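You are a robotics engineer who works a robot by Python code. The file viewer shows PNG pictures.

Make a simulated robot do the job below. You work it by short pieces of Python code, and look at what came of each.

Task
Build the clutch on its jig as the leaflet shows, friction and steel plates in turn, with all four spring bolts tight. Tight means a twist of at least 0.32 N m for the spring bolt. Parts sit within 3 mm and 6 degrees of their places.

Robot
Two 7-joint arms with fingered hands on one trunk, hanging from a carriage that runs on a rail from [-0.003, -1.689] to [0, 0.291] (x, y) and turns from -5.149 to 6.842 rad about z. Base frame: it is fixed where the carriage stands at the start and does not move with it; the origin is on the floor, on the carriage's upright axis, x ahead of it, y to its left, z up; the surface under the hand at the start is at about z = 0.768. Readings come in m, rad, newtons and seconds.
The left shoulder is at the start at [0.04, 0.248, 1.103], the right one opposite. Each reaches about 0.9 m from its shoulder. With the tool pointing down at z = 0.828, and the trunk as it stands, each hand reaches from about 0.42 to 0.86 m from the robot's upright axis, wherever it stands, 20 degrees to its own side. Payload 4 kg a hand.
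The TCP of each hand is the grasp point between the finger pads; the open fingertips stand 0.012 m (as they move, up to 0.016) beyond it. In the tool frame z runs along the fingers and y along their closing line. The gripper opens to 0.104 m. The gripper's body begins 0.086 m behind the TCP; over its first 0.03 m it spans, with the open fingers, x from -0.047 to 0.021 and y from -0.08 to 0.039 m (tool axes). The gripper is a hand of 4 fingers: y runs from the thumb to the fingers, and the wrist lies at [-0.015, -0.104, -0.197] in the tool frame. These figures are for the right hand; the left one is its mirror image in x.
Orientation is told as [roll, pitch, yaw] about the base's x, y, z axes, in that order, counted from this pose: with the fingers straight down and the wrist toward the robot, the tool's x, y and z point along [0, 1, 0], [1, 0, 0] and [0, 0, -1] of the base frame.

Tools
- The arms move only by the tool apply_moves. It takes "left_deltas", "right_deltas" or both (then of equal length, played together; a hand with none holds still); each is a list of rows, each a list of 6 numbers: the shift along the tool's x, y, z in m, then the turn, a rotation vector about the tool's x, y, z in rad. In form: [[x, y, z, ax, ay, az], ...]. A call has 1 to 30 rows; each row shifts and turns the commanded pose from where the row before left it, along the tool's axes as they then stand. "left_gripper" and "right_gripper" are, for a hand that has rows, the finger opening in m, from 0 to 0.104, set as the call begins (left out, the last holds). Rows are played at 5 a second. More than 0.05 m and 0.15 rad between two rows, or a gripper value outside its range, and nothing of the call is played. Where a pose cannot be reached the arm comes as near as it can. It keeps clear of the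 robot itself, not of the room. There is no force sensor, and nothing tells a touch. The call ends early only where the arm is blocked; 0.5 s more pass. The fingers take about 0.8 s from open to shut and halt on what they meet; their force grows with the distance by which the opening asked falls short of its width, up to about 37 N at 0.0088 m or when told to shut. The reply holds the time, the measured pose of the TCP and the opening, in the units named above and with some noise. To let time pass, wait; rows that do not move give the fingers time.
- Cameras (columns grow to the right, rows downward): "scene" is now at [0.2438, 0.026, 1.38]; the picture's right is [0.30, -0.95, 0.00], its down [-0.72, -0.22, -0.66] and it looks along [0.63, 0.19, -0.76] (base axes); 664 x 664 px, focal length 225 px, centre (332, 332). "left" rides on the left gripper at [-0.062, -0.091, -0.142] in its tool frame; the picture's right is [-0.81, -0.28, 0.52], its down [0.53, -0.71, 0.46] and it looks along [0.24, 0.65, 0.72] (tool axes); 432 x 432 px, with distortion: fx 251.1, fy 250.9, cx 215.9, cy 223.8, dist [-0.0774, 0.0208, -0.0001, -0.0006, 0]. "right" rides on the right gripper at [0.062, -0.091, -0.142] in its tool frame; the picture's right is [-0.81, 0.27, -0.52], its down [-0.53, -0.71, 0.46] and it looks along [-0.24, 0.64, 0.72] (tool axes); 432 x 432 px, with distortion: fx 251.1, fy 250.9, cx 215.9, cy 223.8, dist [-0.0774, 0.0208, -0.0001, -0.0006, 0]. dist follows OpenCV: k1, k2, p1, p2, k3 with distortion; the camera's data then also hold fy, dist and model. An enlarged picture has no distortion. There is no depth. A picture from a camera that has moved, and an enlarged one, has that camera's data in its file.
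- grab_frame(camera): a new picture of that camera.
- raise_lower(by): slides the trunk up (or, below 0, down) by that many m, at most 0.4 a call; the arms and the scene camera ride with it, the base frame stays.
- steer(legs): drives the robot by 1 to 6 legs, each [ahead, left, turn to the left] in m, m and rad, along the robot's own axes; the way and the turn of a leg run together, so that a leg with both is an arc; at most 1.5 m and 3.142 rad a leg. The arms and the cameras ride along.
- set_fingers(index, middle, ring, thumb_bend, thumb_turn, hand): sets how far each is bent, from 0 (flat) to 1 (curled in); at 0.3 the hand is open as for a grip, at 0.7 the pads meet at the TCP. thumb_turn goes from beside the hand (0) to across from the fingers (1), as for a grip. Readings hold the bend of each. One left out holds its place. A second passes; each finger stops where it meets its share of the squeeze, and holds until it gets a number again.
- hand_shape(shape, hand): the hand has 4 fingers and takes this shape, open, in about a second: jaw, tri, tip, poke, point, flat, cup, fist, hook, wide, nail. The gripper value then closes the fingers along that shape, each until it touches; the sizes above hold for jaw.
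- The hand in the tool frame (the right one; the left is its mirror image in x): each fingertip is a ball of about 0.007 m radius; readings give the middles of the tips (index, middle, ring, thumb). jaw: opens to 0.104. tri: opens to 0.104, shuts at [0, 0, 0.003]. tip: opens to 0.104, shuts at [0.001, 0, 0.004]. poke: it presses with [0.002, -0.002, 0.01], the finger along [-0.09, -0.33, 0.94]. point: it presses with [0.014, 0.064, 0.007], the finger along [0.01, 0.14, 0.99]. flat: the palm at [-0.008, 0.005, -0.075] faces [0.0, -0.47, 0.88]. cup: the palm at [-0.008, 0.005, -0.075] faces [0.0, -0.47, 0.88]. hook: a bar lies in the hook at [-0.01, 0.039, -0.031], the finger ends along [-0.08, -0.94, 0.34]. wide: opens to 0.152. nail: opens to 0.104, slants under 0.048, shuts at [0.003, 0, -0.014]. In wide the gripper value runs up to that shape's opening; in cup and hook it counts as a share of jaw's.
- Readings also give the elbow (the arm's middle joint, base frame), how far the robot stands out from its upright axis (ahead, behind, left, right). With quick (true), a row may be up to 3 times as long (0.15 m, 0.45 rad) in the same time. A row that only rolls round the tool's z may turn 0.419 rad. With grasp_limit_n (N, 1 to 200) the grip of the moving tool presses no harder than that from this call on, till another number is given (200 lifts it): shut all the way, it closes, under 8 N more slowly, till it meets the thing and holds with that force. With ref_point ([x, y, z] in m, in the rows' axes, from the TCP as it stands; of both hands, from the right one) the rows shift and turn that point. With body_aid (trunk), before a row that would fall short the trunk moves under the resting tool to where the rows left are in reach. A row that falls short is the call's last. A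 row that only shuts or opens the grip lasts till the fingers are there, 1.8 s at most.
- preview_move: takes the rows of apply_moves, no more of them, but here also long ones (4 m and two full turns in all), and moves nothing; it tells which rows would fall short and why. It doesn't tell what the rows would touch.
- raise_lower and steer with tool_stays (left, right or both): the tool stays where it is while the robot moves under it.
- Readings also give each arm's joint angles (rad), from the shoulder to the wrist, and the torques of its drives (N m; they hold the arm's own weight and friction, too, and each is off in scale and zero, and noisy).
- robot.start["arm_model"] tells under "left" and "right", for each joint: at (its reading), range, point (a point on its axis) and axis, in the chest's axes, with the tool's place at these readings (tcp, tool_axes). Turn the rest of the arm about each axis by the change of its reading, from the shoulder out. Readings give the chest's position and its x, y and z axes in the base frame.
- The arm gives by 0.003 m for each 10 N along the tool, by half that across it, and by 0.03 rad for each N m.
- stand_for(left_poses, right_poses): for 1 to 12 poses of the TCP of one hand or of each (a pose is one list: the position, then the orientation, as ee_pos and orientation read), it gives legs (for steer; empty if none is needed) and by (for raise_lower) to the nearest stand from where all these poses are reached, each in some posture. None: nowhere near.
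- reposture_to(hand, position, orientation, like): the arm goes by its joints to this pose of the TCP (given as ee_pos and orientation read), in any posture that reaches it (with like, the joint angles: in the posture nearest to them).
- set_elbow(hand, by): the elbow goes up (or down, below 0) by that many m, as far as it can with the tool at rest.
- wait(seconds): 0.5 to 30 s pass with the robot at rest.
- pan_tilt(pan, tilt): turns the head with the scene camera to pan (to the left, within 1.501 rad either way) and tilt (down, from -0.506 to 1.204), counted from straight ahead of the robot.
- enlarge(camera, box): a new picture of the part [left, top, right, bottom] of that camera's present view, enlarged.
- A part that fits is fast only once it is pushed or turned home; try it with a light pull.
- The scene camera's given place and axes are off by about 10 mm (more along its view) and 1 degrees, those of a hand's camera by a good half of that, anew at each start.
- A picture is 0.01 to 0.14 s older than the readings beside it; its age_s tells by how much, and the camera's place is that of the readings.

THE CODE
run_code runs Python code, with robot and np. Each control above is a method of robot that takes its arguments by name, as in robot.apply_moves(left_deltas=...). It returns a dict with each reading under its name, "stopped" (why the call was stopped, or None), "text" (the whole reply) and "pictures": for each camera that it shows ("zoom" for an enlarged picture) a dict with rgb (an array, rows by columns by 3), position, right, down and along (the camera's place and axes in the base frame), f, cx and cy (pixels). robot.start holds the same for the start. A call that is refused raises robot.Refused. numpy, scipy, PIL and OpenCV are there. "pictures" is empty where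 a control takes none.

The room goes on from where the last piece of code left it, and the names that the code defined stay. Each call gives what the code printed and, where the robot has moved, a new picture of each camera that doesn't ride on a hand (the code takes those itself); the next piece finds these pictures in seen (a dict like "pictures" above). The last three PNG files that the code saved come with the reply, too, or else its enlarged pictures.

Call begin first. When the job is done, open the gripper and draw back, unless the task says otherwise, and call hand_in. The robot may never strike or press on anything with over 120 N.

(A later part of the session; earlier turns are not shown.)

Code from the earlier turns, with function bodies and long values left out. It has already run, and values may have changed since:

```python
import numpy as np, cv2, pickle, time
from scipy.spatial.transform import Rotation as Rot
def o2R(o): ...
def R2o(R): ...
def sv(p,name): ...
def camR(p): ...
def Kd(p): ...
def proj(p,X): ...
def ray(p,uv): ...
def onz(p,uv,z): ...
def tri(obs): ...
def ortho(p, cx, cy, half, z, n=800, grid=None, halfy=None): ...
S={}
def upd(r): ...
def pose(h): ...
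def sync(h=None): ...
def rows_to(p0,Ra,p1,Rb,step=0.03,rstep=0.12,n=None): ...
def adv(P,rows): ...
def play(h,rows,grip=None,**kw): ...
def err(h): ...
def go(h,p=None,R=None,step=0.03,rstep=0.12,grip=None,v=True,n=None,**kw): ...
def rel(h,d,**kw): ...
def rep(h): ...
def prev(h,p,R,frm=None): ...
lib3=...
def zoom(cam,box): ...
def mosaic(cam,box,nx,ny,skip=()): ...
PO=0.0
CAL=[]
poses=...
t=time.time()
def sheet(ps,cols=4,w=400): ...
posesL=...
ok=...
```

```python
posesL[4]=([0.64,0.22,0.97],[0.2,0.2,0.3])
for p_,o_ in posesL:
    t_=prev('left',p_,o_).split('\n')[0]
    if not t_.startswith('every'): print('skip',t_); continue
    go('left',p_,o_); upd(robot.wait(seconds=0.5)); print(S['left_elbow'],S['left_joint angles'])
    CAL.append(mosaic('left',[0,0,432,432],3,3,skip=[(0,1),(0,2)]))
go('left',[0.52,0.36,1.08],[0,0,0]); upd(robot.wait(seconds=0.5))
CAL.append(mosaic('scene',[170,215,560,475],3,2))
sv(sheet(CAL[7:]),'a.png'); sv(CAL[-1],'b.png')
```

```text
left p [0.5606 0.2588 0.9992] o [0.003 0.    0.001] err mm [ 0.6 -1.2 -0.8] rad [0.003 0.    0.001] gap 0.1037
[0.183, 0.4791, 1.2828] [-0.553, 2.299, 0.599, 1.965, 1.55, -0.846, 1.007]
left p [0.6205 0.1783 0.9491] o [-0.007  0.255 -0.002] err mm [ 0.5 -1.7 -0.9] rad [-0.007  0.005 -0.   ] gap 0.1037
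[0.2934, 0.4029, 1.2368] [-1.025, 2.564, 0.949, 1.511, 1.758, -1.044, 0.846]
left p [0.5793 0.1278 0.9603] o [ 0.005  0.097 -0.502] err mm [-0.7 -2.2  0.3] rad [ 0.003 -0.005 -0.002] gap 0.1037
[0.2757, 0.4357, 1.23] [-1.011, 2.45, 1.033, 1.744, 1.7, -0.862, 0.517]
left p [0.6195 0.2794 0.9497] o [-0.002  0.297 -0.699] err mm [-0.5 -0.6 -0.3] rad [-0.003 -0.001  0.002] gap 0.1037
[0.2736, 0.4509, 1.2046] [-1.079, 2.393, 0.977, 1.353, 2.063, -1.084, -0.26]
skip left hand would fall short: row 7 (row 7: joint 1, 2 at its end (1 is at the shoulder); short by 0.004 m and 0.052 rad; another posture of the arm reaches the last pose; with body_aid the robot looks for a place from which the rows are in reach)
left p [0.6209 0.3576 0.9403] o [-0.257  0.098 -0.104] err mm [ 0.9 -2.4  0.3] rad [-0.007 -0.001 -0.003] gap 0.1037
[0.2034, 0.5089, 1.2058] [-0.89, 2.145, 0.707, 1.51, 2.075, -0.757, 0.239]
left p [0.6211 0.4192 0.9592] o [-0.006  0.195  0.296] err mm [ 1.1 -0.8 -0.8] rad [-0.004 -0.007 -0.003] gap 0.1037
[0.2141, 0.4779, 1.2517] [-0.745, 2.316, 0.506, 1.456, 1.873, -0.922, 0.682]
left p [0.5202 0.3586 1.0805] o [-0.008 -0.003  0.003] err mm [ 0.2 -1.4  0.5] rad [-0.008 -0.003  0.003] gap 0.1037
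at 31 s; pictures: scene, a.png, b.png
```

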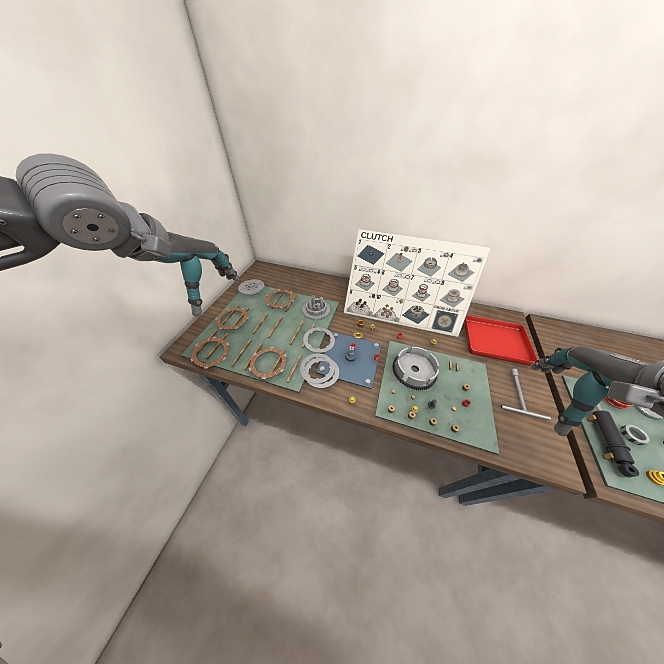

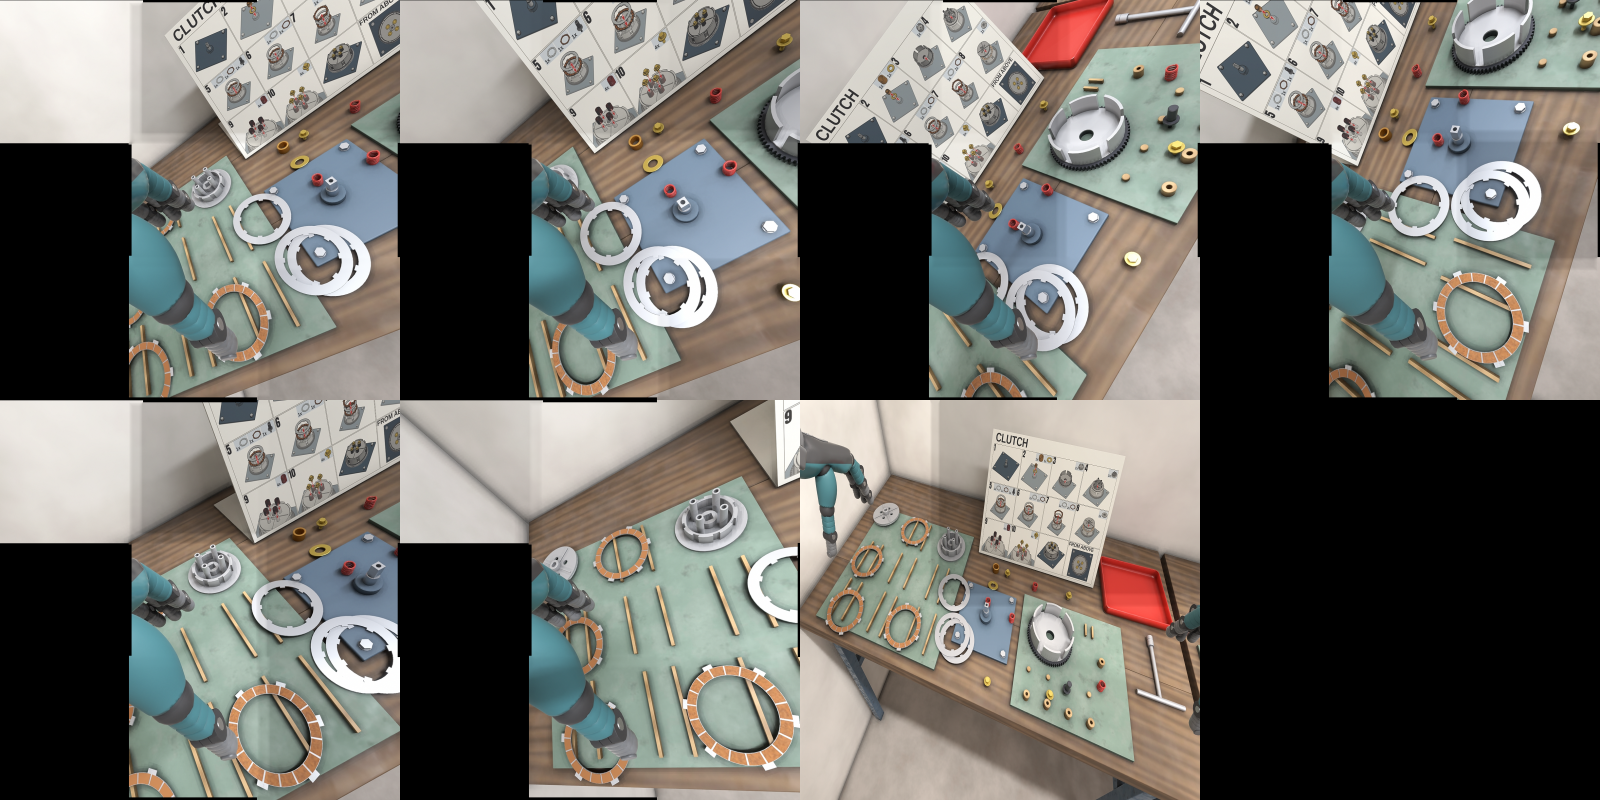

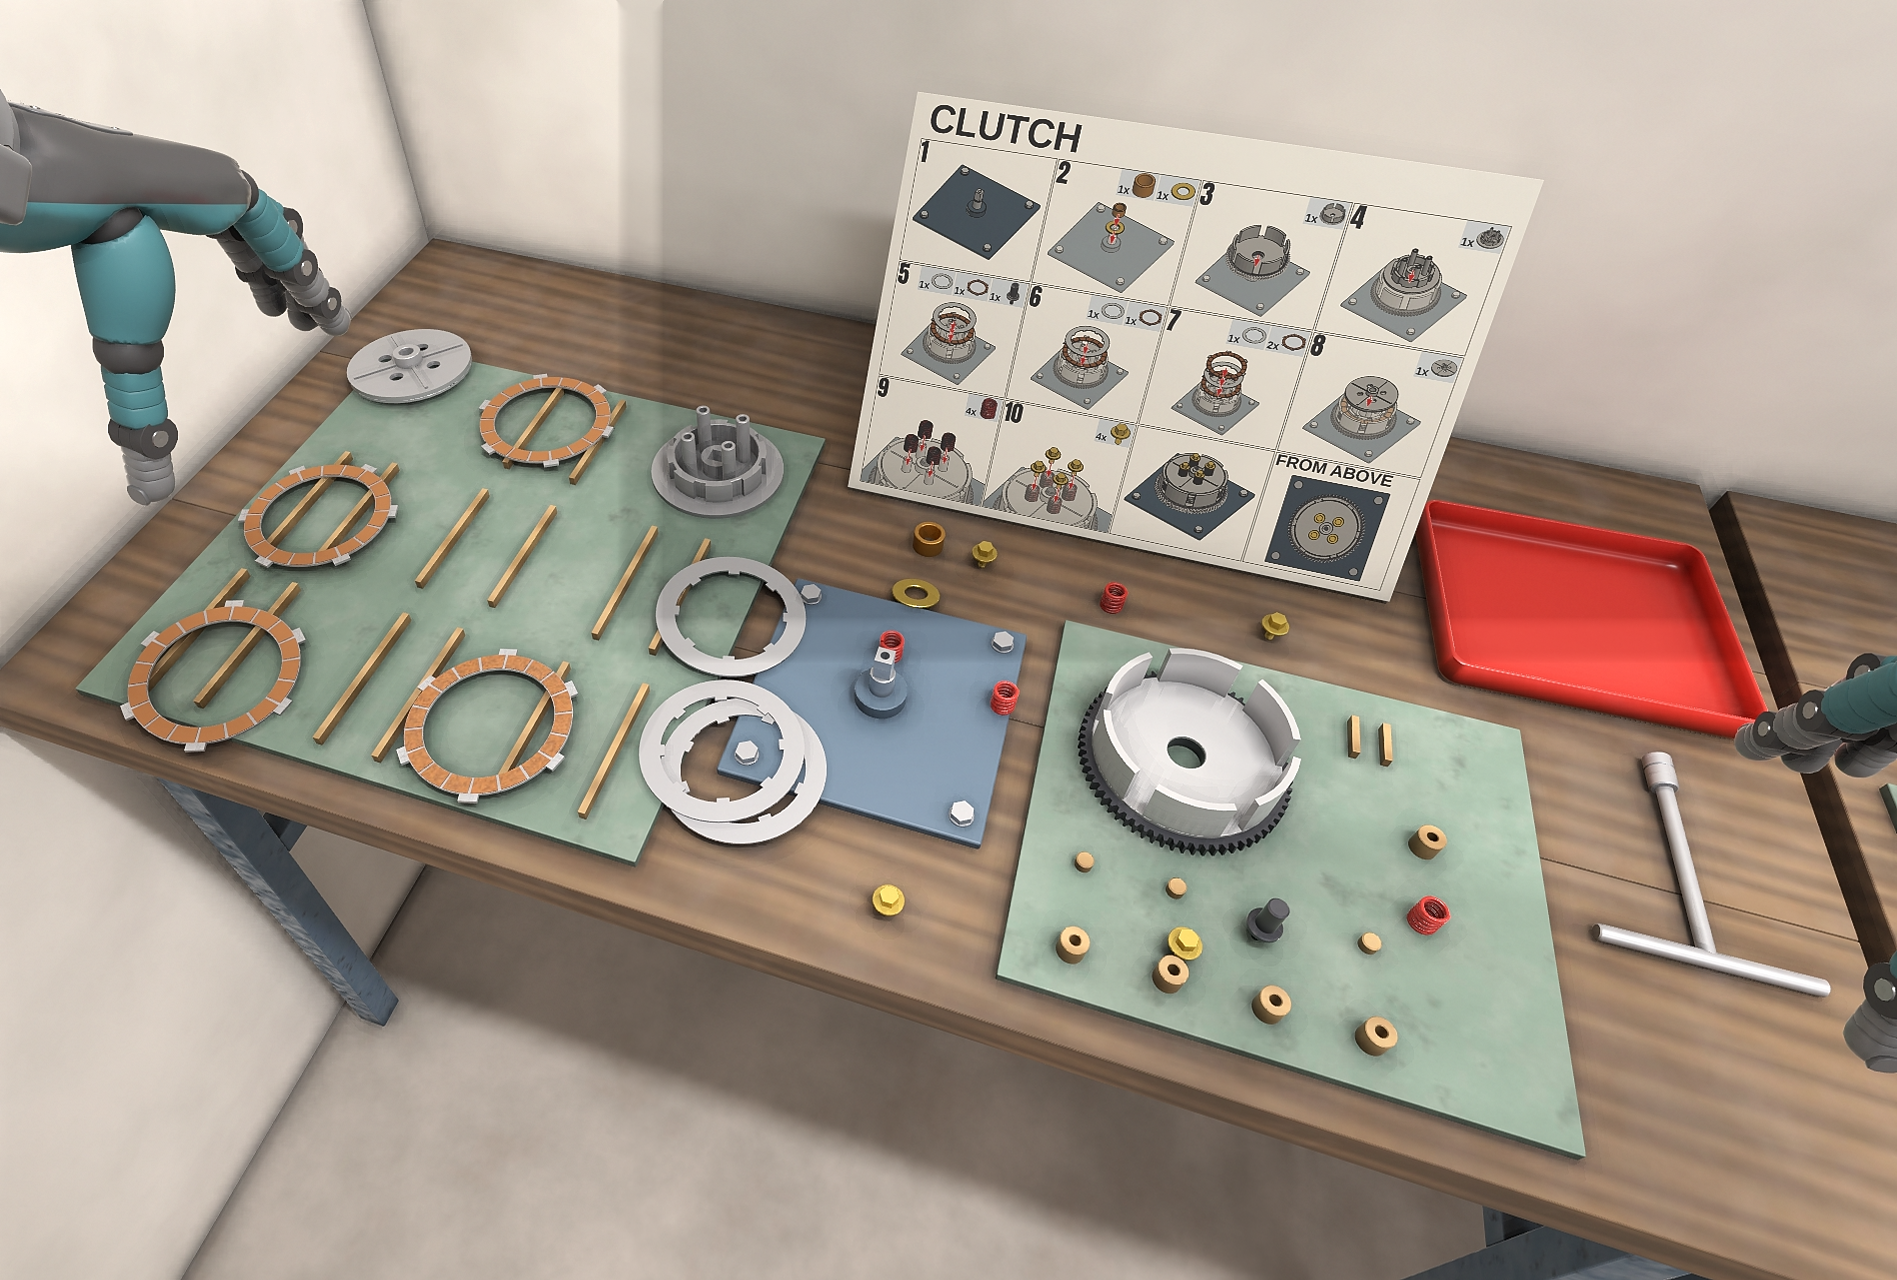

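```python
pickle.dump(CAL,open('cal.pkl','wb'))
lib4=r'''
from scipy.optimize import least_squares
from scipy.sparse import lil_matrix
COR={'left':np.zeros(6),'right':np.zeros(6),'scene':np.zeros(6)}
def cor(p,c=None):
    if p.get('cor'): return p
    c=COR[p['cam']] if c is None else c
    R=camR(p); q=dict(p); q['position']=np.array(p['position'])+R@c[:3]; R2=R@Rot.from_rotvec(c[3:6]).as_matrix()
    q['right'],q['down'],q['along']=R2.T; q['cor']=True
    return q
'''
open('lib4.py','w').write(lib4); exec(lib4)
sift=cv2.SIFT_create(nfeatures=5000,contrastThreshold=0.015)
def feats(p):
    g=cv2.cvtColor(p['rgb'],cv2.COLOR_RGB2GRAY)
    m=cv2.erode((p['rgb'].max(2)>0).astype(np.uint8),np.ones((15,15),np.uint8))
    k,d=sift.detectAndCompute(g,m); A=(np.array([x.pt for x in k])-0.25,d)
    cx,cy,hf,hy,n=0.69,0.12,0.25,0.55,2200; s=2*hy/n
    o=ortho(p,cx,cy,hf,0.775,n=n,halfy=hy); g=cv2.cvtColor(o,cv2.COLOR_RGB2GRAY)
    m=cv2.erode((o.max(2)>0).astype(np.uint8),np.ones((15,15),np.uint8))
    k,d=sift.detectAndCompute(g,m); pt=np.array([x.pt for x in k])-0.25
    X=np.c_[cx+hf-(pt[:,1]+.5)*s,cy+hy-(pt[:,0]+.5)*s,np.full(len(pt),0.775)]
    return A,(proj(p,X),d)
t=time.time()
F=[feats(p) for p in CAL]
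bf=cv2.BFMatcher()
par={}
def find(a):
    while par.setdefault(a,a)!=a: par[a]=par[par[a]]; a=par[a]
    return a
nm=np.zeros((len(CAL),)*2,int)
for i in range(len(CAL)):
  for j in range(i+1,len(CAL)):
    for k in (0,1):
        (a,da),(b,db)=F[i][k],F[j][k]
        ms=[m for m,n in bf.knnMatch(da,db,k=2) if m.distance<0.7*n.distance]
        if len(ms)<5: continue
        ia=np.array([m.queryIdx for m in ms]); ib=np.array([m.trainIdx for m in ms])
        va=ray(CAL[i],a[ia]); vb=ray(CAL[j],b[ib]); pa=CAL[i]['position']; pb=CAL[j]['position']
        nrm=np.cross(va,vb); nn=np.linalg.norm(nrm,axis=1); dist=np.abs(nrm@(pb-pa))/nn
        ta=np.einsum('ij,ij->i',np.cross(pb-pa,vb),nrm)/nn**2; X=pa+va*ta[:,None]
        good=(dist<0.02)&(ta>0.1)&(X[:,2]>0.73)&(X[:,2]<1.1)&(X[:,0]>0.45)&(X[:,0]<1.1)&((X[:,2]<0.83)|(X[:,0]>0.83))&(nn>0.05)
        nm[i,j]+=good.sum()
        for x,y in zip(ia[good],ib[good]): par[find((i,k,int(x)))]=find((j,k,int(y)))
print(nm,time.time()-t)
tr={}
for a in list(par): tr.setdefault(find(a),[]).append(a)
tracks=[[(i,F[i][k][0][x]) for i,k,x in v] for v in tr.values() if len(set(i for i,_,_ in v))==len(v) and len(v)>=3]
print(len(tracks))
```

```text
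[[   0  845  374  591  496  944  234  314  281  406  179  103   22  348]
 [   0    0  260  649 1091  799  120  362  288  335  320  178   16  256]
 [   0    0    0  360   95   85    2  251  207    8  163   70   72  290]
 [   0    0    0    0  335  771   92  167  196  140  169   84   21  181]
 [   0    0    0    0    0  566  109  419  468  355  443  295   28  214]
 [   0    0    0    0    0    0    0  206  147  359  156  110    8  344]
 [   0    0    0    0    0    0    0   66   53  214   22   20    0  183]
 [   0    0    0    0    0    0    0    0  836  543  869  692   88  455]
 [   0    0    0    0    0    0    0    0    0  380  784  506   47  319]
 [   0    0    0    0    0    0    0    0    0    0  469  202    1  437]
 [   0    0    0    0    0    0    0    0    0    0    0  949  126  227]
 [   0    0    0    0    0    0    0    0    0    0    0    0  257  164]
 [   0    0    0    0    0    0    0    0    0    0    0    0    0   49]
 [   0    0    0    0    0    0    0    0    0    0    0    0    0    0]] 86.89141392707825
3125
at 31 s; pictures: none, as the robot has not moved
```

```python
def ba(CAL,tracks,perview=False,x0=None,sp=0.0005,sr=0.001,fs=False):
    vi=np.array([i for t in tracks for i,_ in t]); ti=np.array([k for k,t in enumerate(tracks) for _ in t]); uv=np.array([u for t in tracks for _,u in t])
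    Rs=np.array([camR(p) for p in CAL]); Ps=np.array([p['position'] for p in CAL]); ci=np.array([['left','right','scene'].index(p['cam']) for p in CAL])
    f=np.array([p['f'] for p in CAL]); c=np.array([[p['cx'],p['cy']] for p in CAL])
    nn=np.c_[(uv-c[vi])/f[vi,None],np.ones(len(uv))]
    nv=len(CAL)
    def res(x,ret=False):
        C=x[:18].reshape(3,6)[ci].copy()
        if perview: C=C+x[21:].reshape(nv,6)
        P=Ps+np.einsum('nij,nj->ni',Rs,C[:,:3]); R=Rs@Rot.from_rotvec(C[:,3:]).as_matrix()
        n2=nn.copy(); n2[:,:2]*=(1+x[18:21][ci][vi,None])
        v=np.einsum('nij,nj->ni',R[vi],n2); v/=np.linalg.norm(v,axis=1,keepdims=True)
        M=np.eye(3)-v[:,:,None]*v[:,None,:]; A=np.zeros((len(tracks),3,3)); b=np.zeros((len(tracks),3))
        np.add.at(A,ti,M); np.add.at(b,ti,np.einsum('nij,nj->ni',M,P[vi])); X=np.linalg.solve(A,b[...,None])[...,0]
        cc=np.einsum('nji,nj->ni',R[vi],X[ti]-P[vi]); e=(cc[:,:2]/cc[:,2:]-n2[:,:2])*f[vi,None]
        if ret: return e,X,ti,vi
        pr=[x[:18]/np.tile([.01]*3+[.02]*3,3)*.3,x[18:21]/(0.01 if fs else 1e-6)]
        if perview: pr.append(x[21:]/np.tile([sp]*3+[sr]*3,nv))
        return np.r_[(e/np.sqrt(np.sqrt(1+(e**2).sum(1,keepdims=True)))).ravel(),np.concatenate(pr)]
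    x=np.zeros(21+(6*nv if perview else 0))
    if x0 is not None: x[:21]=x0[:21]
    s=least_squares(res,x,x_scale=0.001,max_nfev=25)
    return s.x,res(s.x,True)
t=time.time()
x,(e,X,ti,vi)=ba(CAL,tracks[::3]); print(x[:18].reshape(3,6),np.median(np.linalg.norm(e,axis=1)),time.time()-t)
tk=tracks[::3]; bad=set(ti[np.linalg.norm(e,axis=1)>4]); tk=[t_ for k,t_ in enumerate(tk) if k not in bad]; print(len(tk))
x1,(e,X,ti,vi)=ba(CAL,tk,x0=x); print(x1[:18].reshape(3,6),np.median(np.linalg.norm(e,axis=1)))
print([round(float(np.median(np.linalg.norm(e[vi==i],axis=1))),2) for i in range(len(CAL))])
x2,(e,X,ti,vi)=ba(CAL,tk,True,x0=x1,fs=True); print(x2[:18].reshape(3,6),x2[18:21],np.median(np.linalg.norm(e,axis=1))); print(x2[21:].reshape(-1,6)*1000,time.time()-t)
```

```text
[[ 0.0041 -0.0081  0.0034  0.0051 -0.0092  0.0039]
 [-0.0025  0.0008  0.0045  0.0075  0.0044  0.0034]
 [ 0.0026  0.0115  0.0004  0.013   0.0028 -0.0144]] 0.9596497644348159 1.2545766830444336
926
[[ 0.0048 -0.0089  0.0029  0.0032 -0.0102  0.0033]
 [-0.0023  0.001   0.0046  0.0078  0.0041  0.0031]
 [ 0.0034  0.0112  0.0004  0.0125  0.002  -0.0146]] 0.857169089575611
[1.13, 0.5, 1.09, 0.67, 1.22, 0.87, 1.05, 0.76, 1.39, 0.92, 0.8, 0.42, 1.57, 0.41]
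[[ 0.0013 -0.0066  0.0053  0.0071 -0.0026  0.0046]
 [-0.0004 -0.0036  0.0037 -0.0027 -0.0016  0.002 ]
 [ 0.0017  0.005   0.0004  0.0046  0.0031 -0.0122]] [-0.0005 -0.0003 -0.0005] 0.2140465551905918
[[ 0.095  -0.5509  0.5141  1.6494  0.621  -0.8434]
 [-0.416   0.4881 -0.4442 -0.3341  0.5552 -0.8605]
 [ 0.3568 -0.4711  0.1194  0.7296  1.1534 -0.4437]
 [ 0.2052 -0.3541 -0.3207  0.1427 -0.1601  1.1998]
 [-0.3957  0.4224 -0.1143 -1.0571 -1.1902  0.1339]
 [ 0.4382  0.4275  0.0946 -0.7905 -0.7222  0.4718]
 [-0.2833  0.0376  0.1518 -0.3405 -0.2573  0.3424]
 [-0.229   0.5197 -0.4773 -0.4215 -1.0313  0.1328]
 [ 0.7421 -0.5924 -0.2936  0.23    1.2303 -1.348 ]
 [ 0.1227  0.1557  0.0446 -0.3895  0.289  -0.0925]
 [-0.41   -0.2966 -0.04    0.842  -0.3544  0.969 ]
 [ 0.0315 -0.2855  0.9228 -0.2897 -0.1126 -0.1398]
 [-0.2573  0.4978 -0.1555  0.03   -0.0215  0.4795]
 [ 0.0004  0.0011  0.0001  0.001   0.0007 -0.0027]] 4.571976900100708
at 31 s; pictures: none, as the robot has not moved
```

```python
for i,k in enumerate(['left','right','scene']): COR[k]=x2[6*i:6*i+6].copy()
lib5=r'''
def circ(c,r,n=72,R=None,a0=0,a1=2*np.pi):
    a=np.linspace(a0,a1,n+1); P=np.c_[r*np.cos(a),r*np.sin(a),0*a]
    if R is not None: P=P@np.asarray(R).T
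    return P+np.array(c)
def draw(im,p,P,col=(0,255,0),th=1,s=1,o=(0,0)):
    uv=(proj(p,P)-np.array(o)+.5)*s-.5
    cv2.polylines(im,[np.round(uv*16).astype(np.int32)],False,col,th,cv2.LINE_AA,4)
def tips(h,S_=None):
    S_=S_ or S
    return np.array(S_[h+'_ee_pos'])+np.array(S_[h+'_fingertips'])@o2R(S_[h+'_orientation']).T
def ball(im,p,c,r,col=(0,255,0),s=1,o=(0,0)):
    v=c-p['position']; v/=np.linalg.norm(v); a=np.cross(v,[0.3,0.2,1]); a/=np.linalg.norm(a)
    draw(im,p,circ(c,r,R=np.c_[a,np.cross(v,a),v]),col,1,s,o)
def crop(p,X,half,n=600):
    # virtual pinhole camera that looks at X; half = half width in m at X
    p=cor(p); X=np.array(X,float); v=X-p['position']; d=np.linalg.norm(v); v/=d
    up=np.array([0,0,1.]) if abs(v[2])<0.95 else np.array([1.,0,0])
    rt=np.cross(v,up); rt/=np.linalg.norm(rt); dn=np.cross(v,rt)
    q=dict(position=p['position'],right=rt,down=dn,along=v,f=n/2/half*d,cx=(n-1)/2,cy=(n-1)/2,cor=True,cam=p['cam'],S=p.get('S'))
    jj,ii=np.meshgrid(np.arange(n),np.arange(n))
    W=p['position']+v+((jj-q['cx'])/q['f'])[...,None]*rt+((ii-q['cy'])/q['f'])[...,None]*dn
    uv=proj(p,W).astype(np.float32); q['rgb']=cv2.remap(p['rgb'],uv[...,0],uv[...,1],cv2.INTER_CUBIC)
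    return q
def sheet(ps,cols=3,w=None):
    ims=[p['rgb'] if isinstance(p,dict) else p for p in ps]
    if w: ims=[cv2.resize(i,(w,w),interpolation=cv2.INTER_AREA) for i in ims]
    cols=min(cols,len(ims))
    while len(ims)%cols: ims.append(np.zeros_like(ims[0]))
    return np.vstack([np.hstack(ims[i:i+cols]) for i in range(0,len(ims),cols)])
'''
open('lib5.py','w').write(lib5); exec(lib5)
out=[]
for k,h in ((1,'right'),(8,'left')):
    T=tips(h,CAL[k]['S'])
    for c in (T[1],T[3]):
        q=crop(CAL[k],c,0.035,500)
        for t_ in T: ball(q['rgb'],q,t_,0.007)
        out.append(q)
sv(sheet(out,2),'a.png')
CALc=[cor(p,COR[p['cam']]+x2[21:].reshape(-1,6)[i]) for i,p in enumerate(CAL)]
m=(X[:,2]<0.8)&(X[:,0]<0.85)
import collections
print(np.histogram(X[m,2],bins=np.arange(0.755,0.80,0.001)))
sv(sheet([ortho(CALc[k],0.68,0.12,0.16,0.778,n=700,grid=0.05) for k in (1,4,8,10)],2),'b.png')
```

```text
(array([ 1,  1,  1,  2,  9,  8,  1,  3,  6,  1,  5,  5, 10, 15, 22, 22, 14,  6,  5, 11,  5,  6,  7, 29,  3,  0,  2,  0,  1,  2,  1,  1,  1,  0,  5,  3,  0,  0,
        0,  0,  0,  0,  0,  0,  0]), array([0.755, 0.756, 0.757, 0.758, 0.759, 0.76 , 0.761, 0.762, 0.763, 0.764, 0.765, 0.766, 0.767, 0.768, 0.769, 0.77 , 0.771, 0.772, 0.773, 0.774, 0.775,
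       0.776, 0.777, 0.778, 0.779, 0.78 , 0.781, 0.782, 0.783, 0.784, 0.785, 0.786, 0.787, 0.788, 0.789, 0.79 , 0.791, 0.792, 0.793, 0.794, 0.795, 0.796,
       0.797, 0.798, 0.799, 0.8  ]))
at 31 s; pictures: a.png, b.png
```

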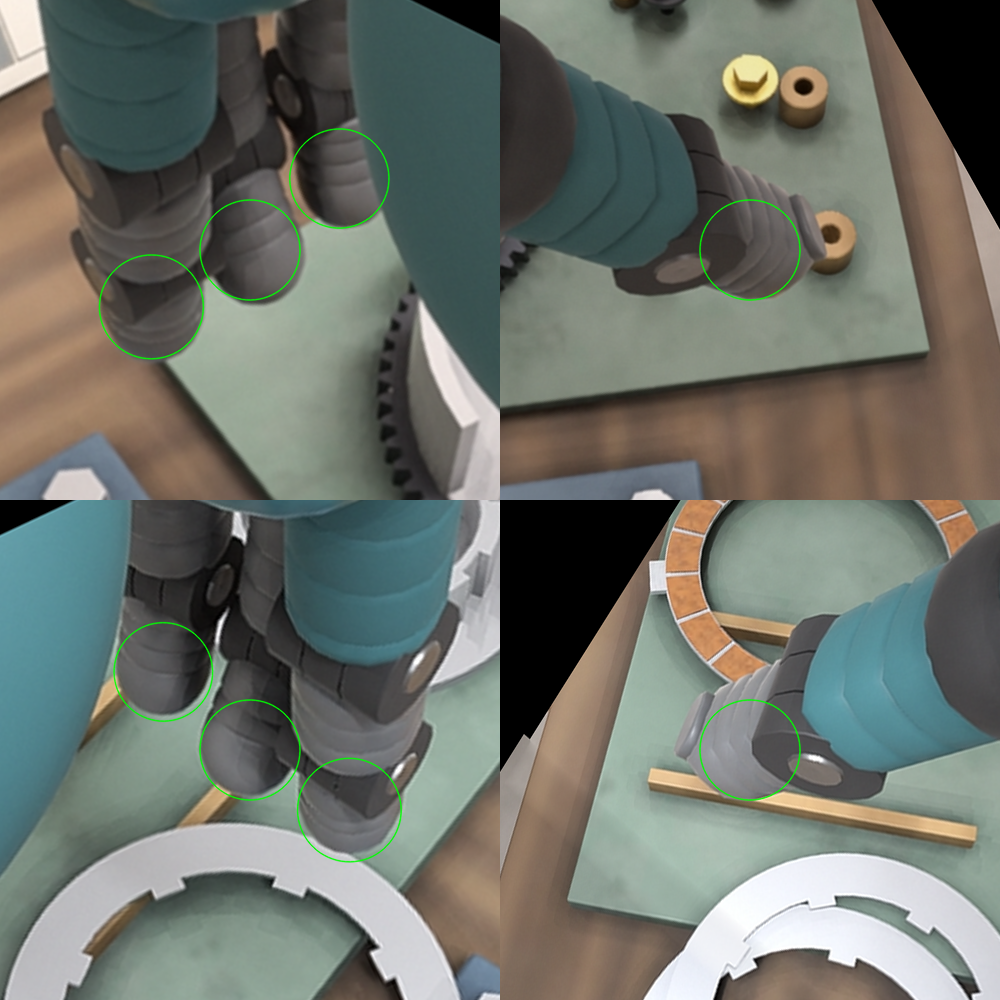

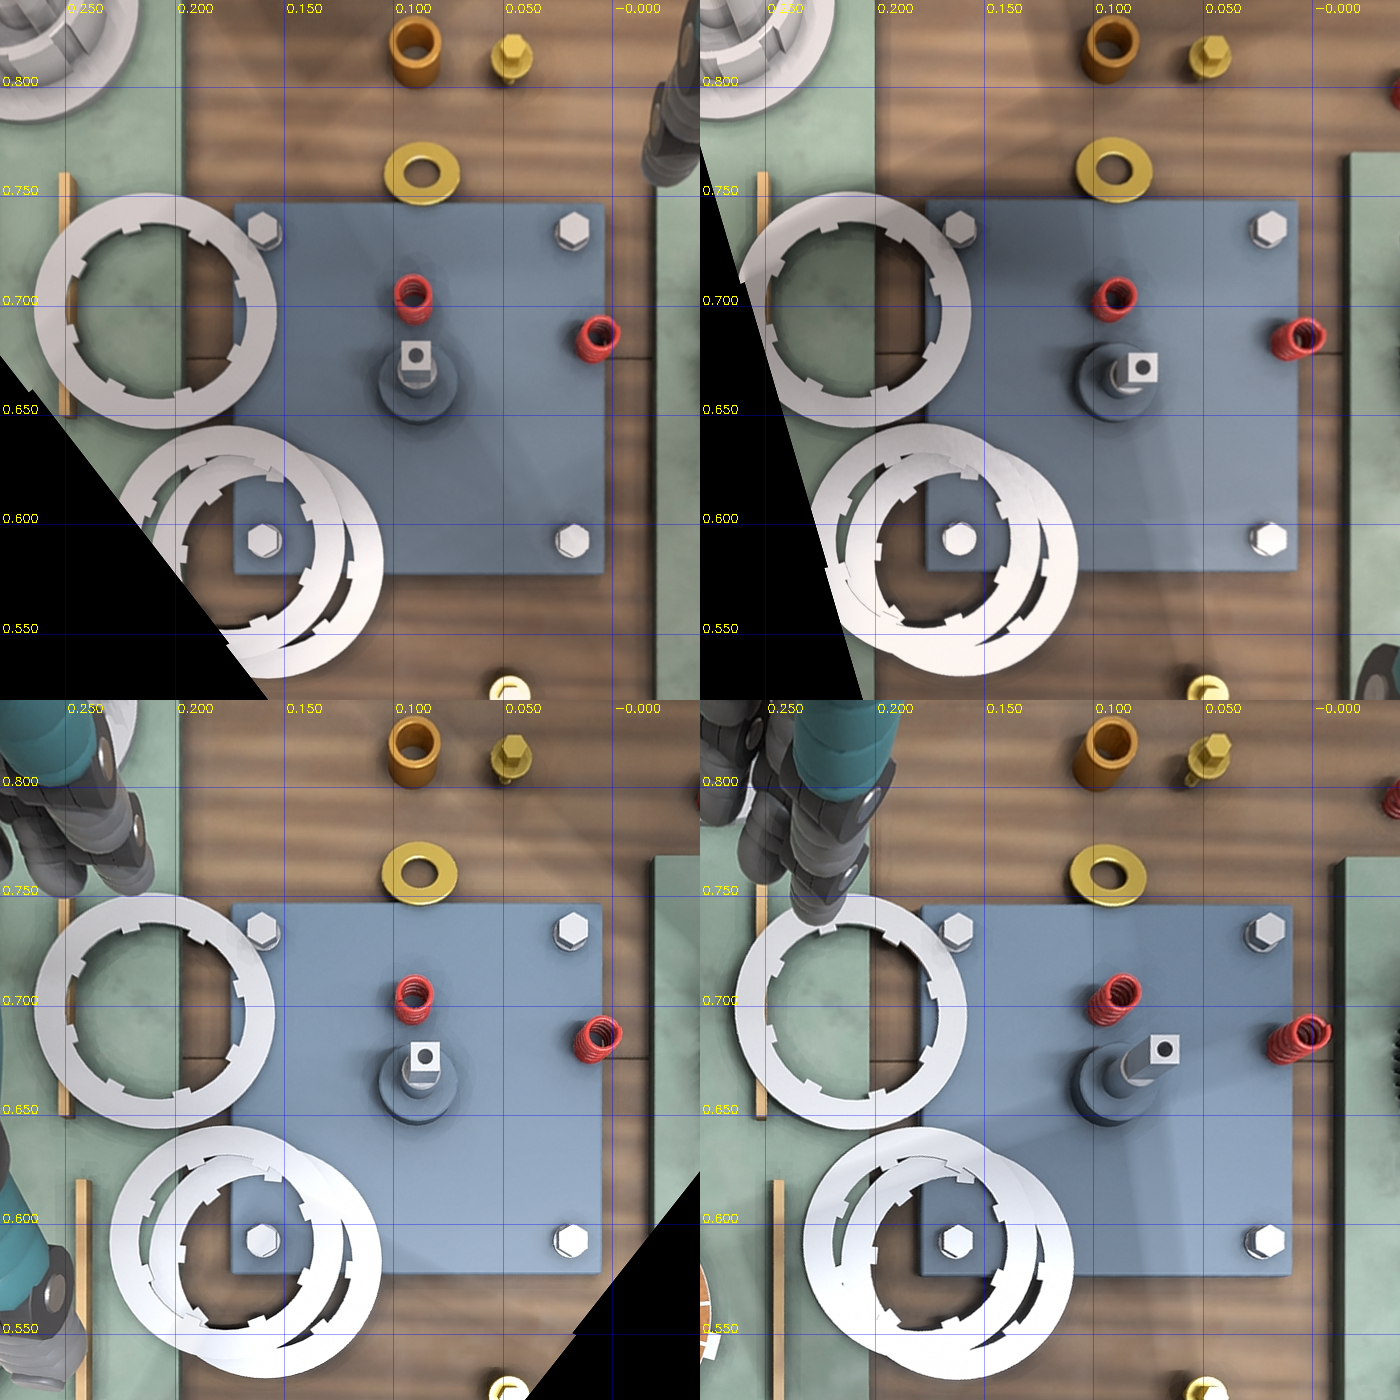

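```python
sv(sheet([crop(CALc[k],[0.662,0.089,0.795],0.035,450) for k in (1,3,4,5,10,11)],3),'a.png')
sv(sheet([crop(CALc[k],[0.785,0.08,0.775],0.05,450) for k in (1,3,4,5,10,11)],3),'b.png')
sv(sheet([crop(CALc[k],[0.82,0.27,0.79],0.065,450) for k in (1,2,3,7,11,12)],3),'c.png')
```

```text
at 31 s; pictures: a.png, b.png, c.png
```

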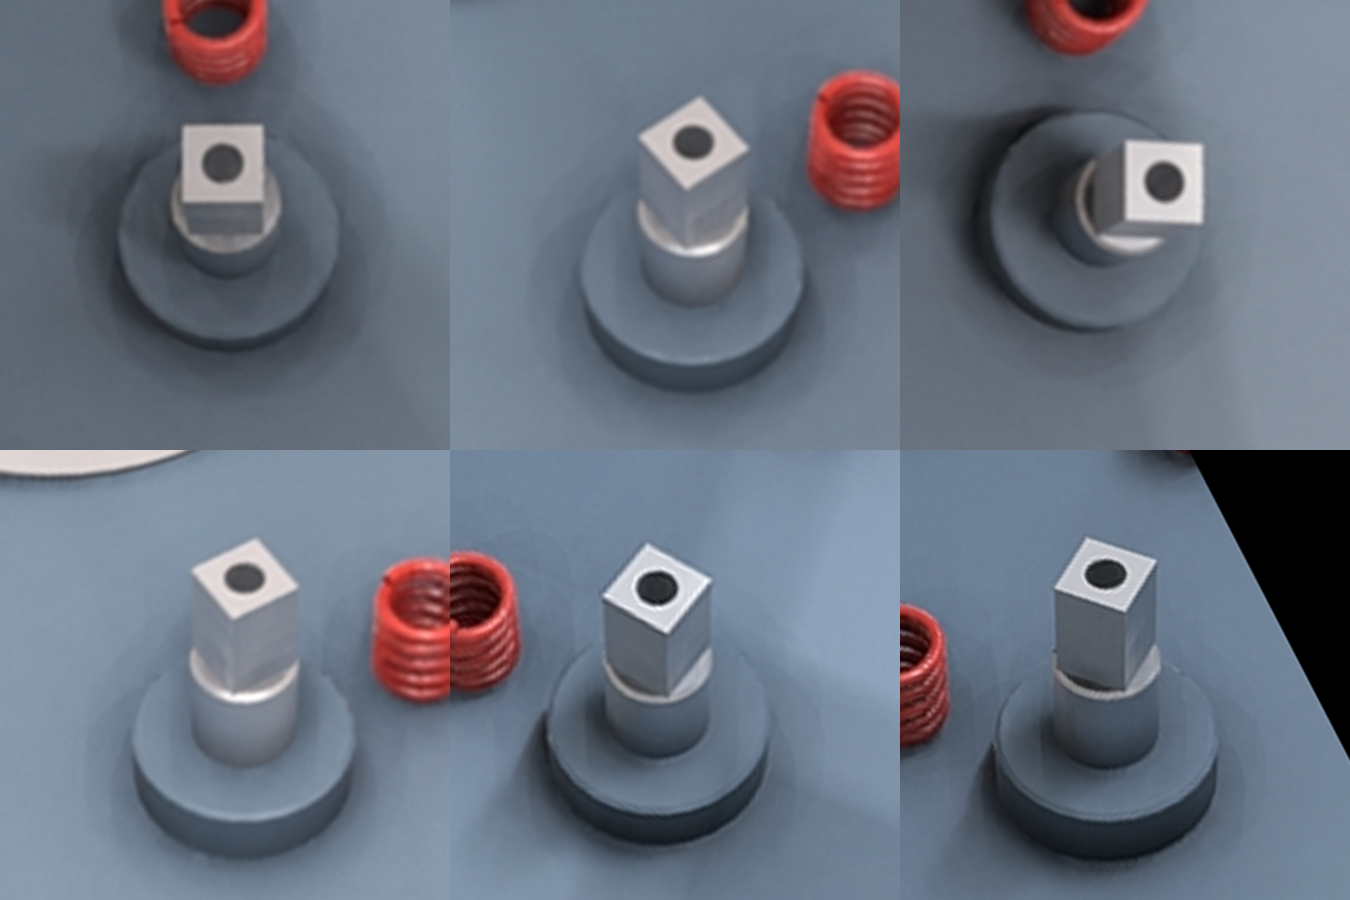

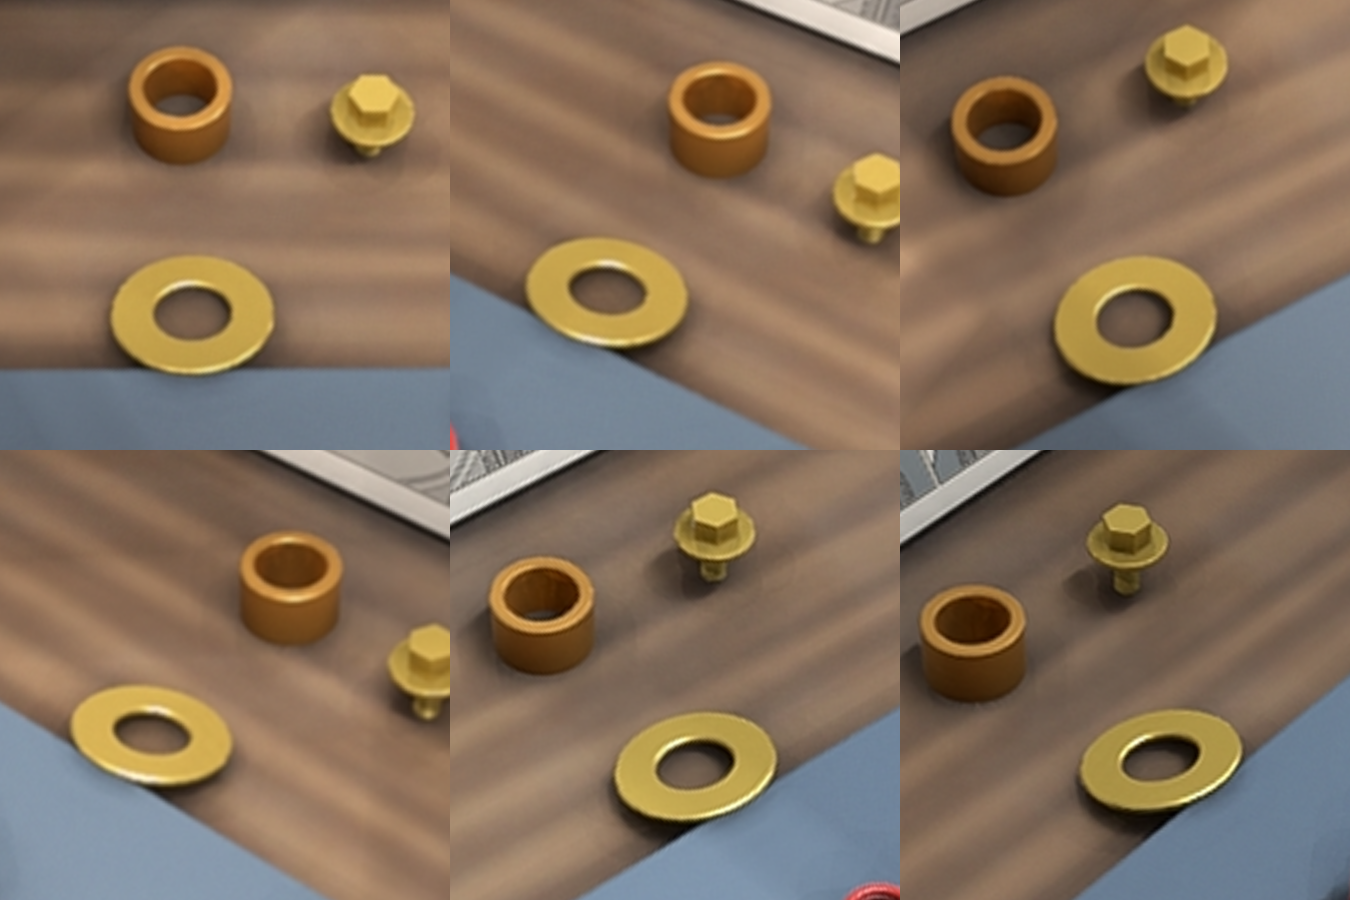

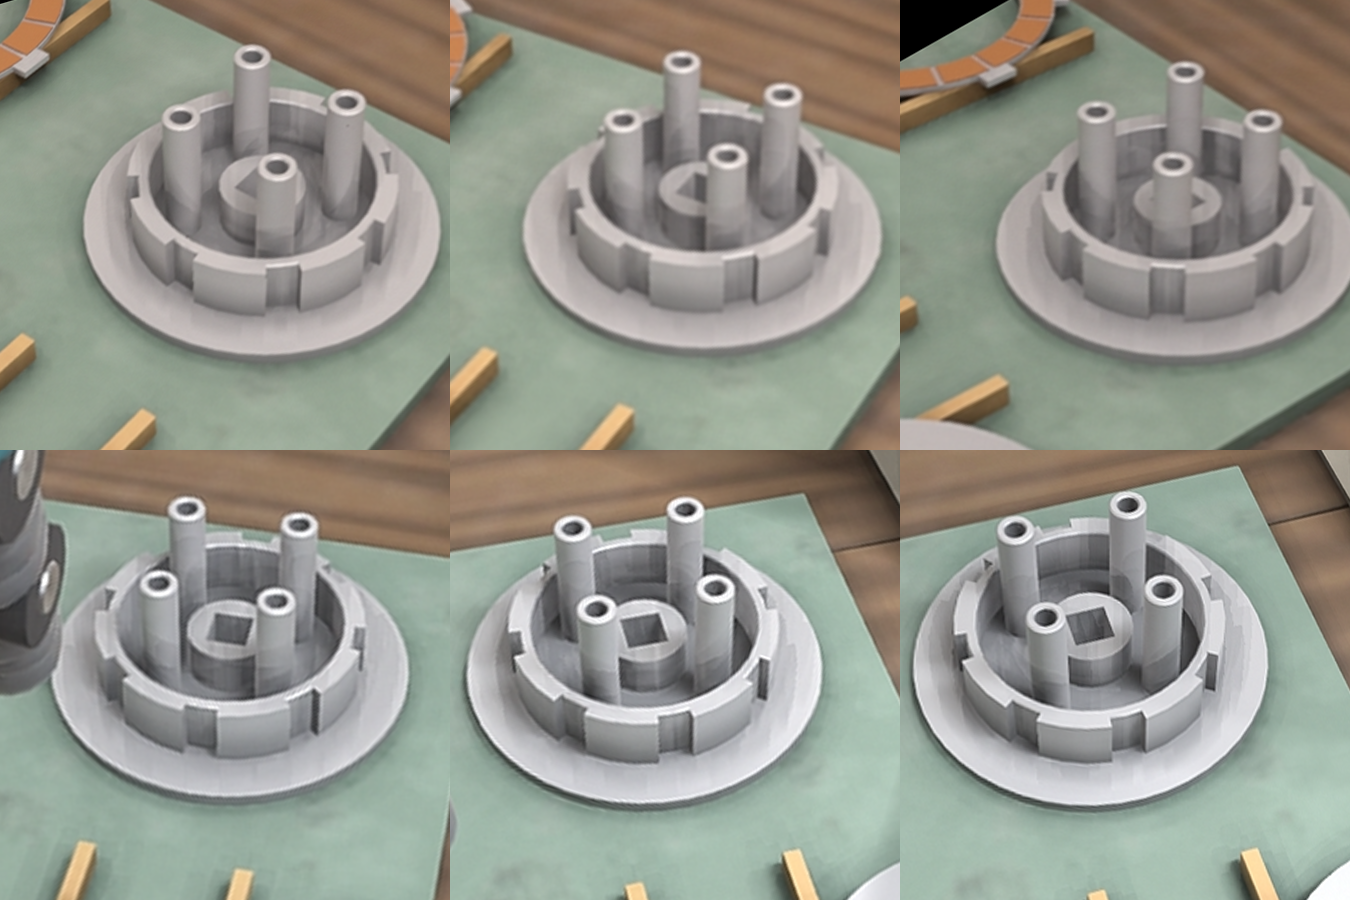

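```python
lib6=r'''
from scipy.ndimage import map_coordinates, gaussian_filter1d
def nR(a,b): return Rot.from_rotvec([a,b,0]).as_matrix()
def efit(views,model,x0,search=(2,1,0.6),free=None,vis=None,thr=3.0,prior=None,verbose=True,sig=0.15,feat=None):
    """model(x)-> list of curves (N,3); vis(x,p,k,P)-> bool mask"""
    x=np.array(x0,float); free=list(range(len(x))) if free is None else list(free)
    views=[cor(p) for p in views]
    for sr in search:
        obs=[]; C=model(x)
        for vi,p in enumerate(views):
            H,W=p['rgb'].shape[:2]; img=p['rgb'] if feat is None else feat(p['rgb'])
            for k,P in enumerate(C):
                uv=proj(p,P); t=np.gradient(uv,axis=0); t/=np.linalg.norm(t,axis=1,keepdims=True)+1e-12; n=np.c_[-t[:,1],t[:,0]]
                dep=(P-p['position'])@camR(p)[:,2]; sc=p['f']/dep.mean()/1000
                if dep.min()<=0.01: continue
                L=sr*sc+2; s=np.arange(-L,L+.01,0.25); Q=uv[:,None]+s[None,:,None]*n[:,None]
                m=(Q[...,0].min(1)>1)&(Q[...,0].max(1)<W-2)&(Q[...,1].min(1)>1)&(Q[...,1].max(1)<H-2)
                if vis is not None: m&=vis(x,p,k,P)
                if m.sum()<2: continue
                pr=0
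                for dt in(-1,0,1):
                    Q2=(Q+dt*t[:,None]).astype(np.float32)
                    v=cv2.remap(img,Q2[...,0],Q2[...,1],cv2.INTER_LINEAR).astype(np.float32)
                    pr=pr+(v if v.ndim==3 else v[...,None])/3
                g=np.linalg.norm(gaussian_filter1d(pr,3,axis=1,order=1),axis=2)*4
                pk=np.zeros_like(g); mid=g[:,1:-1]; pk[:,1:-1]=np.where((mid>=g[:,:-2])&(mid>=g[:,2:]),mid,0)
                j=(pk*np.exp(-.5*(s/(sr*sc))**2)*(np.abs(s)<=sr*sc+.3)).argmax(1); gg=pk[np.arange(len(j)),j]
                m&=(gg>thr)&(j>0)
                if feat is None: m&=pr.max(2).min(1)>0
                if m.sum(): obs.append((vi,k,np.where(m)[0],(uv+s[j][:,None]*n)[m],n[m],sc))
        def rs(y,raw=False):
            z=x.copy(); z[free]=y; C=model(z)
            o=[((proj(views[vi],C[k][ix])-q)*n).sum(1)/sc for vi,k,ix,q,n,sc in obs]
            if raw: return o
            if prior is not None: o.append(np.asarray(prior(z))*sig)
            return np.concatenate(o)
        if not obs: print('efit: no edges'); return x
        so=least_squares(rs,x[free],loss='cauchy',f_scale=max(sig,sr*0.2),x_scale=0.001); x[free]=so.x
    o=rs(x[free],True); e=np.concatenate(o)
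    efit.med=np.median(np.abs(e)); efit.n=len(e); efit.inl=np.mean(np.abs(e)<0.3); efit.obs=obs
    if verbose: print('fit',x.round(4),'n',len(e),'med mm %.3f inl %.2f'%(efit.med,efit.inl))
    return x
def show(views,curves,X,half,n=450,cols=3,col=(0,255,0)):
    out=[]
    for p in views:
        q=crop(p,X,half,n)
        for P in curves: draw(q['rgb'],q,P,col)
        out.append(q)
    return sheet(out,cols)
def seg(a,b,n=12,m=0.1): 
    t=np.linspace(m,1-m,n)[:,None]; return np.array(a)*(1-t)+np.array(b)*t
def poly(c,af,ang,k=4,R=None,n=10,m=0.12):
    r=af/2/np.cos(np.pi/k); a=ang+np.pi/k+np.arange(k+1)*2*np.pi/k; V=np.c_[r*np.cos(a),r*np.sin(a),0*a]
    if R is not None: V=V@R.T
    V=V+np.array(c); return [seg(V[i],V[i+1],n,m) for i in range(k)]
def front(p,P,c,lim=0.1):
    d=P[:,:2]-np.array(c[:2]); d/=np.linalg.norm(d,axis=1,keepdims=True); v=p['position'][:2]-P[:,:2]; v/=np.linalg.norm(v,axis=1,keepdims=True)
    return (d*v).sum(1)>lim
'''
open('lib6.py','w').write(lib6); exec(lib6)
V=[CALc[k] for k in (1,3,4,5,10,11)]
Q=[crop(p,[0.662,0.089,0.795],0.035,450) for p in V]
top,res=tri(list(zip(Q,[(223,163),(693-450,142),(1164-900,181),(244,578-450),(657-450,588-450),(1105-900,573-450)]))); print(top,res)
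def mshaft(x): # cx cy ztop af ang rhole zsh rsh zboss rboss zplate
    return poly([x[0],x[1],x[2]],x[3],x[4])+[circ([x[0],x[1],x[2]],x[5],24),circ([x[0],x[1],x[6]],x[7],36),circ([x[0],x[1],x[8]],x[7],36),circ([x[0],x[1],x[8]],x[9],48),circ([x[0],x[1],x[10]],x[9],48)]
xs=efit(V,mshaft,[top[0],top[1],top[2],0.0115,0,0.003,top[2]-0.02,0.008,top[2]-0.037,0.017,top[2]-0.047],vis=lambda x,p,k,P: np.ones(len(P),bool) if k<5 else front(p,P,x),search=(1.5,1.5,1,0.5))
sv(show(V,mshaft(xs),[0.662,0.089,0.795],0.035),'a.png')
Q=[crop(p,[0.785,0.08,0.775],0.05,450) for p in V]
w,res=tri(list(zip(Q,[(192,313),(607-450,289),(1135-900,318),(152,734-450),(695-450,763-450),(1160-900,759-450)]))); print(w,res)
s_,res=tri(list(zip(Q,[(180,85),(720-450,95),(1004-900,120),(291,565-450),(542-450,594-450),(973-900,619-450)]))); print(s_,res)
mring=lambda x:[circ(x[:3],x[5],48,nR(x[3],x[4])),circ(x[:3],x[6],36,nR(x[3],x[4]))]
xw=efit(V,mring,[*w,0,0.25,0.017,0.0083],search=(2,1,0.6))
msl=lambda x:[circ(x[:3],x[3],48),circ(x[:3],x[4],36),circ([x[0],x[1],x[5]],x[3],48)]
xsl=efit(V,msl,[*s_,0.0112,0.0085,0.769],vis=lambda x,p,k,P: np.ones(len(P),bool) if k<2 else front(p,P,x),search=(1,0.6))
sv(show(V,mring(xw)+msl(xsl),[0.785,0.08,0.775],0.05),'b.png')
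```

```text
[0.6654 0.0888 0.8159] [0.0662 0.0726 0.1772 0.078  0.1224 0.1451]
fit [ 0.6654  0.0888  0.8158  0.0118 -0.001   0.003   0.7965  0.0083  0.7793  0.0181  0.7688] n 807 med mm 0.061 inl 0.94
[0.7679 0.0872 0.7656] [0.1376 0.2252 0.0597 0.2387 0.3267 0.167 ]
[0.8228 0.0902 0.7757] [0.3208 0.6974 0.3271 0.2356 0.3403 0.2766]
fit [ 0.7678  0.0872  0.7657 -0.0007  0.2447  0.018   0.0085] n 516 med mm 0.114 inl 0.95
fit [0.8228 0.0902 0.7753 0.012  0.0085 0.7678] n 593 med mm 0.103 inl 0.90
at 31 s; pictures: a.png, b.png
```

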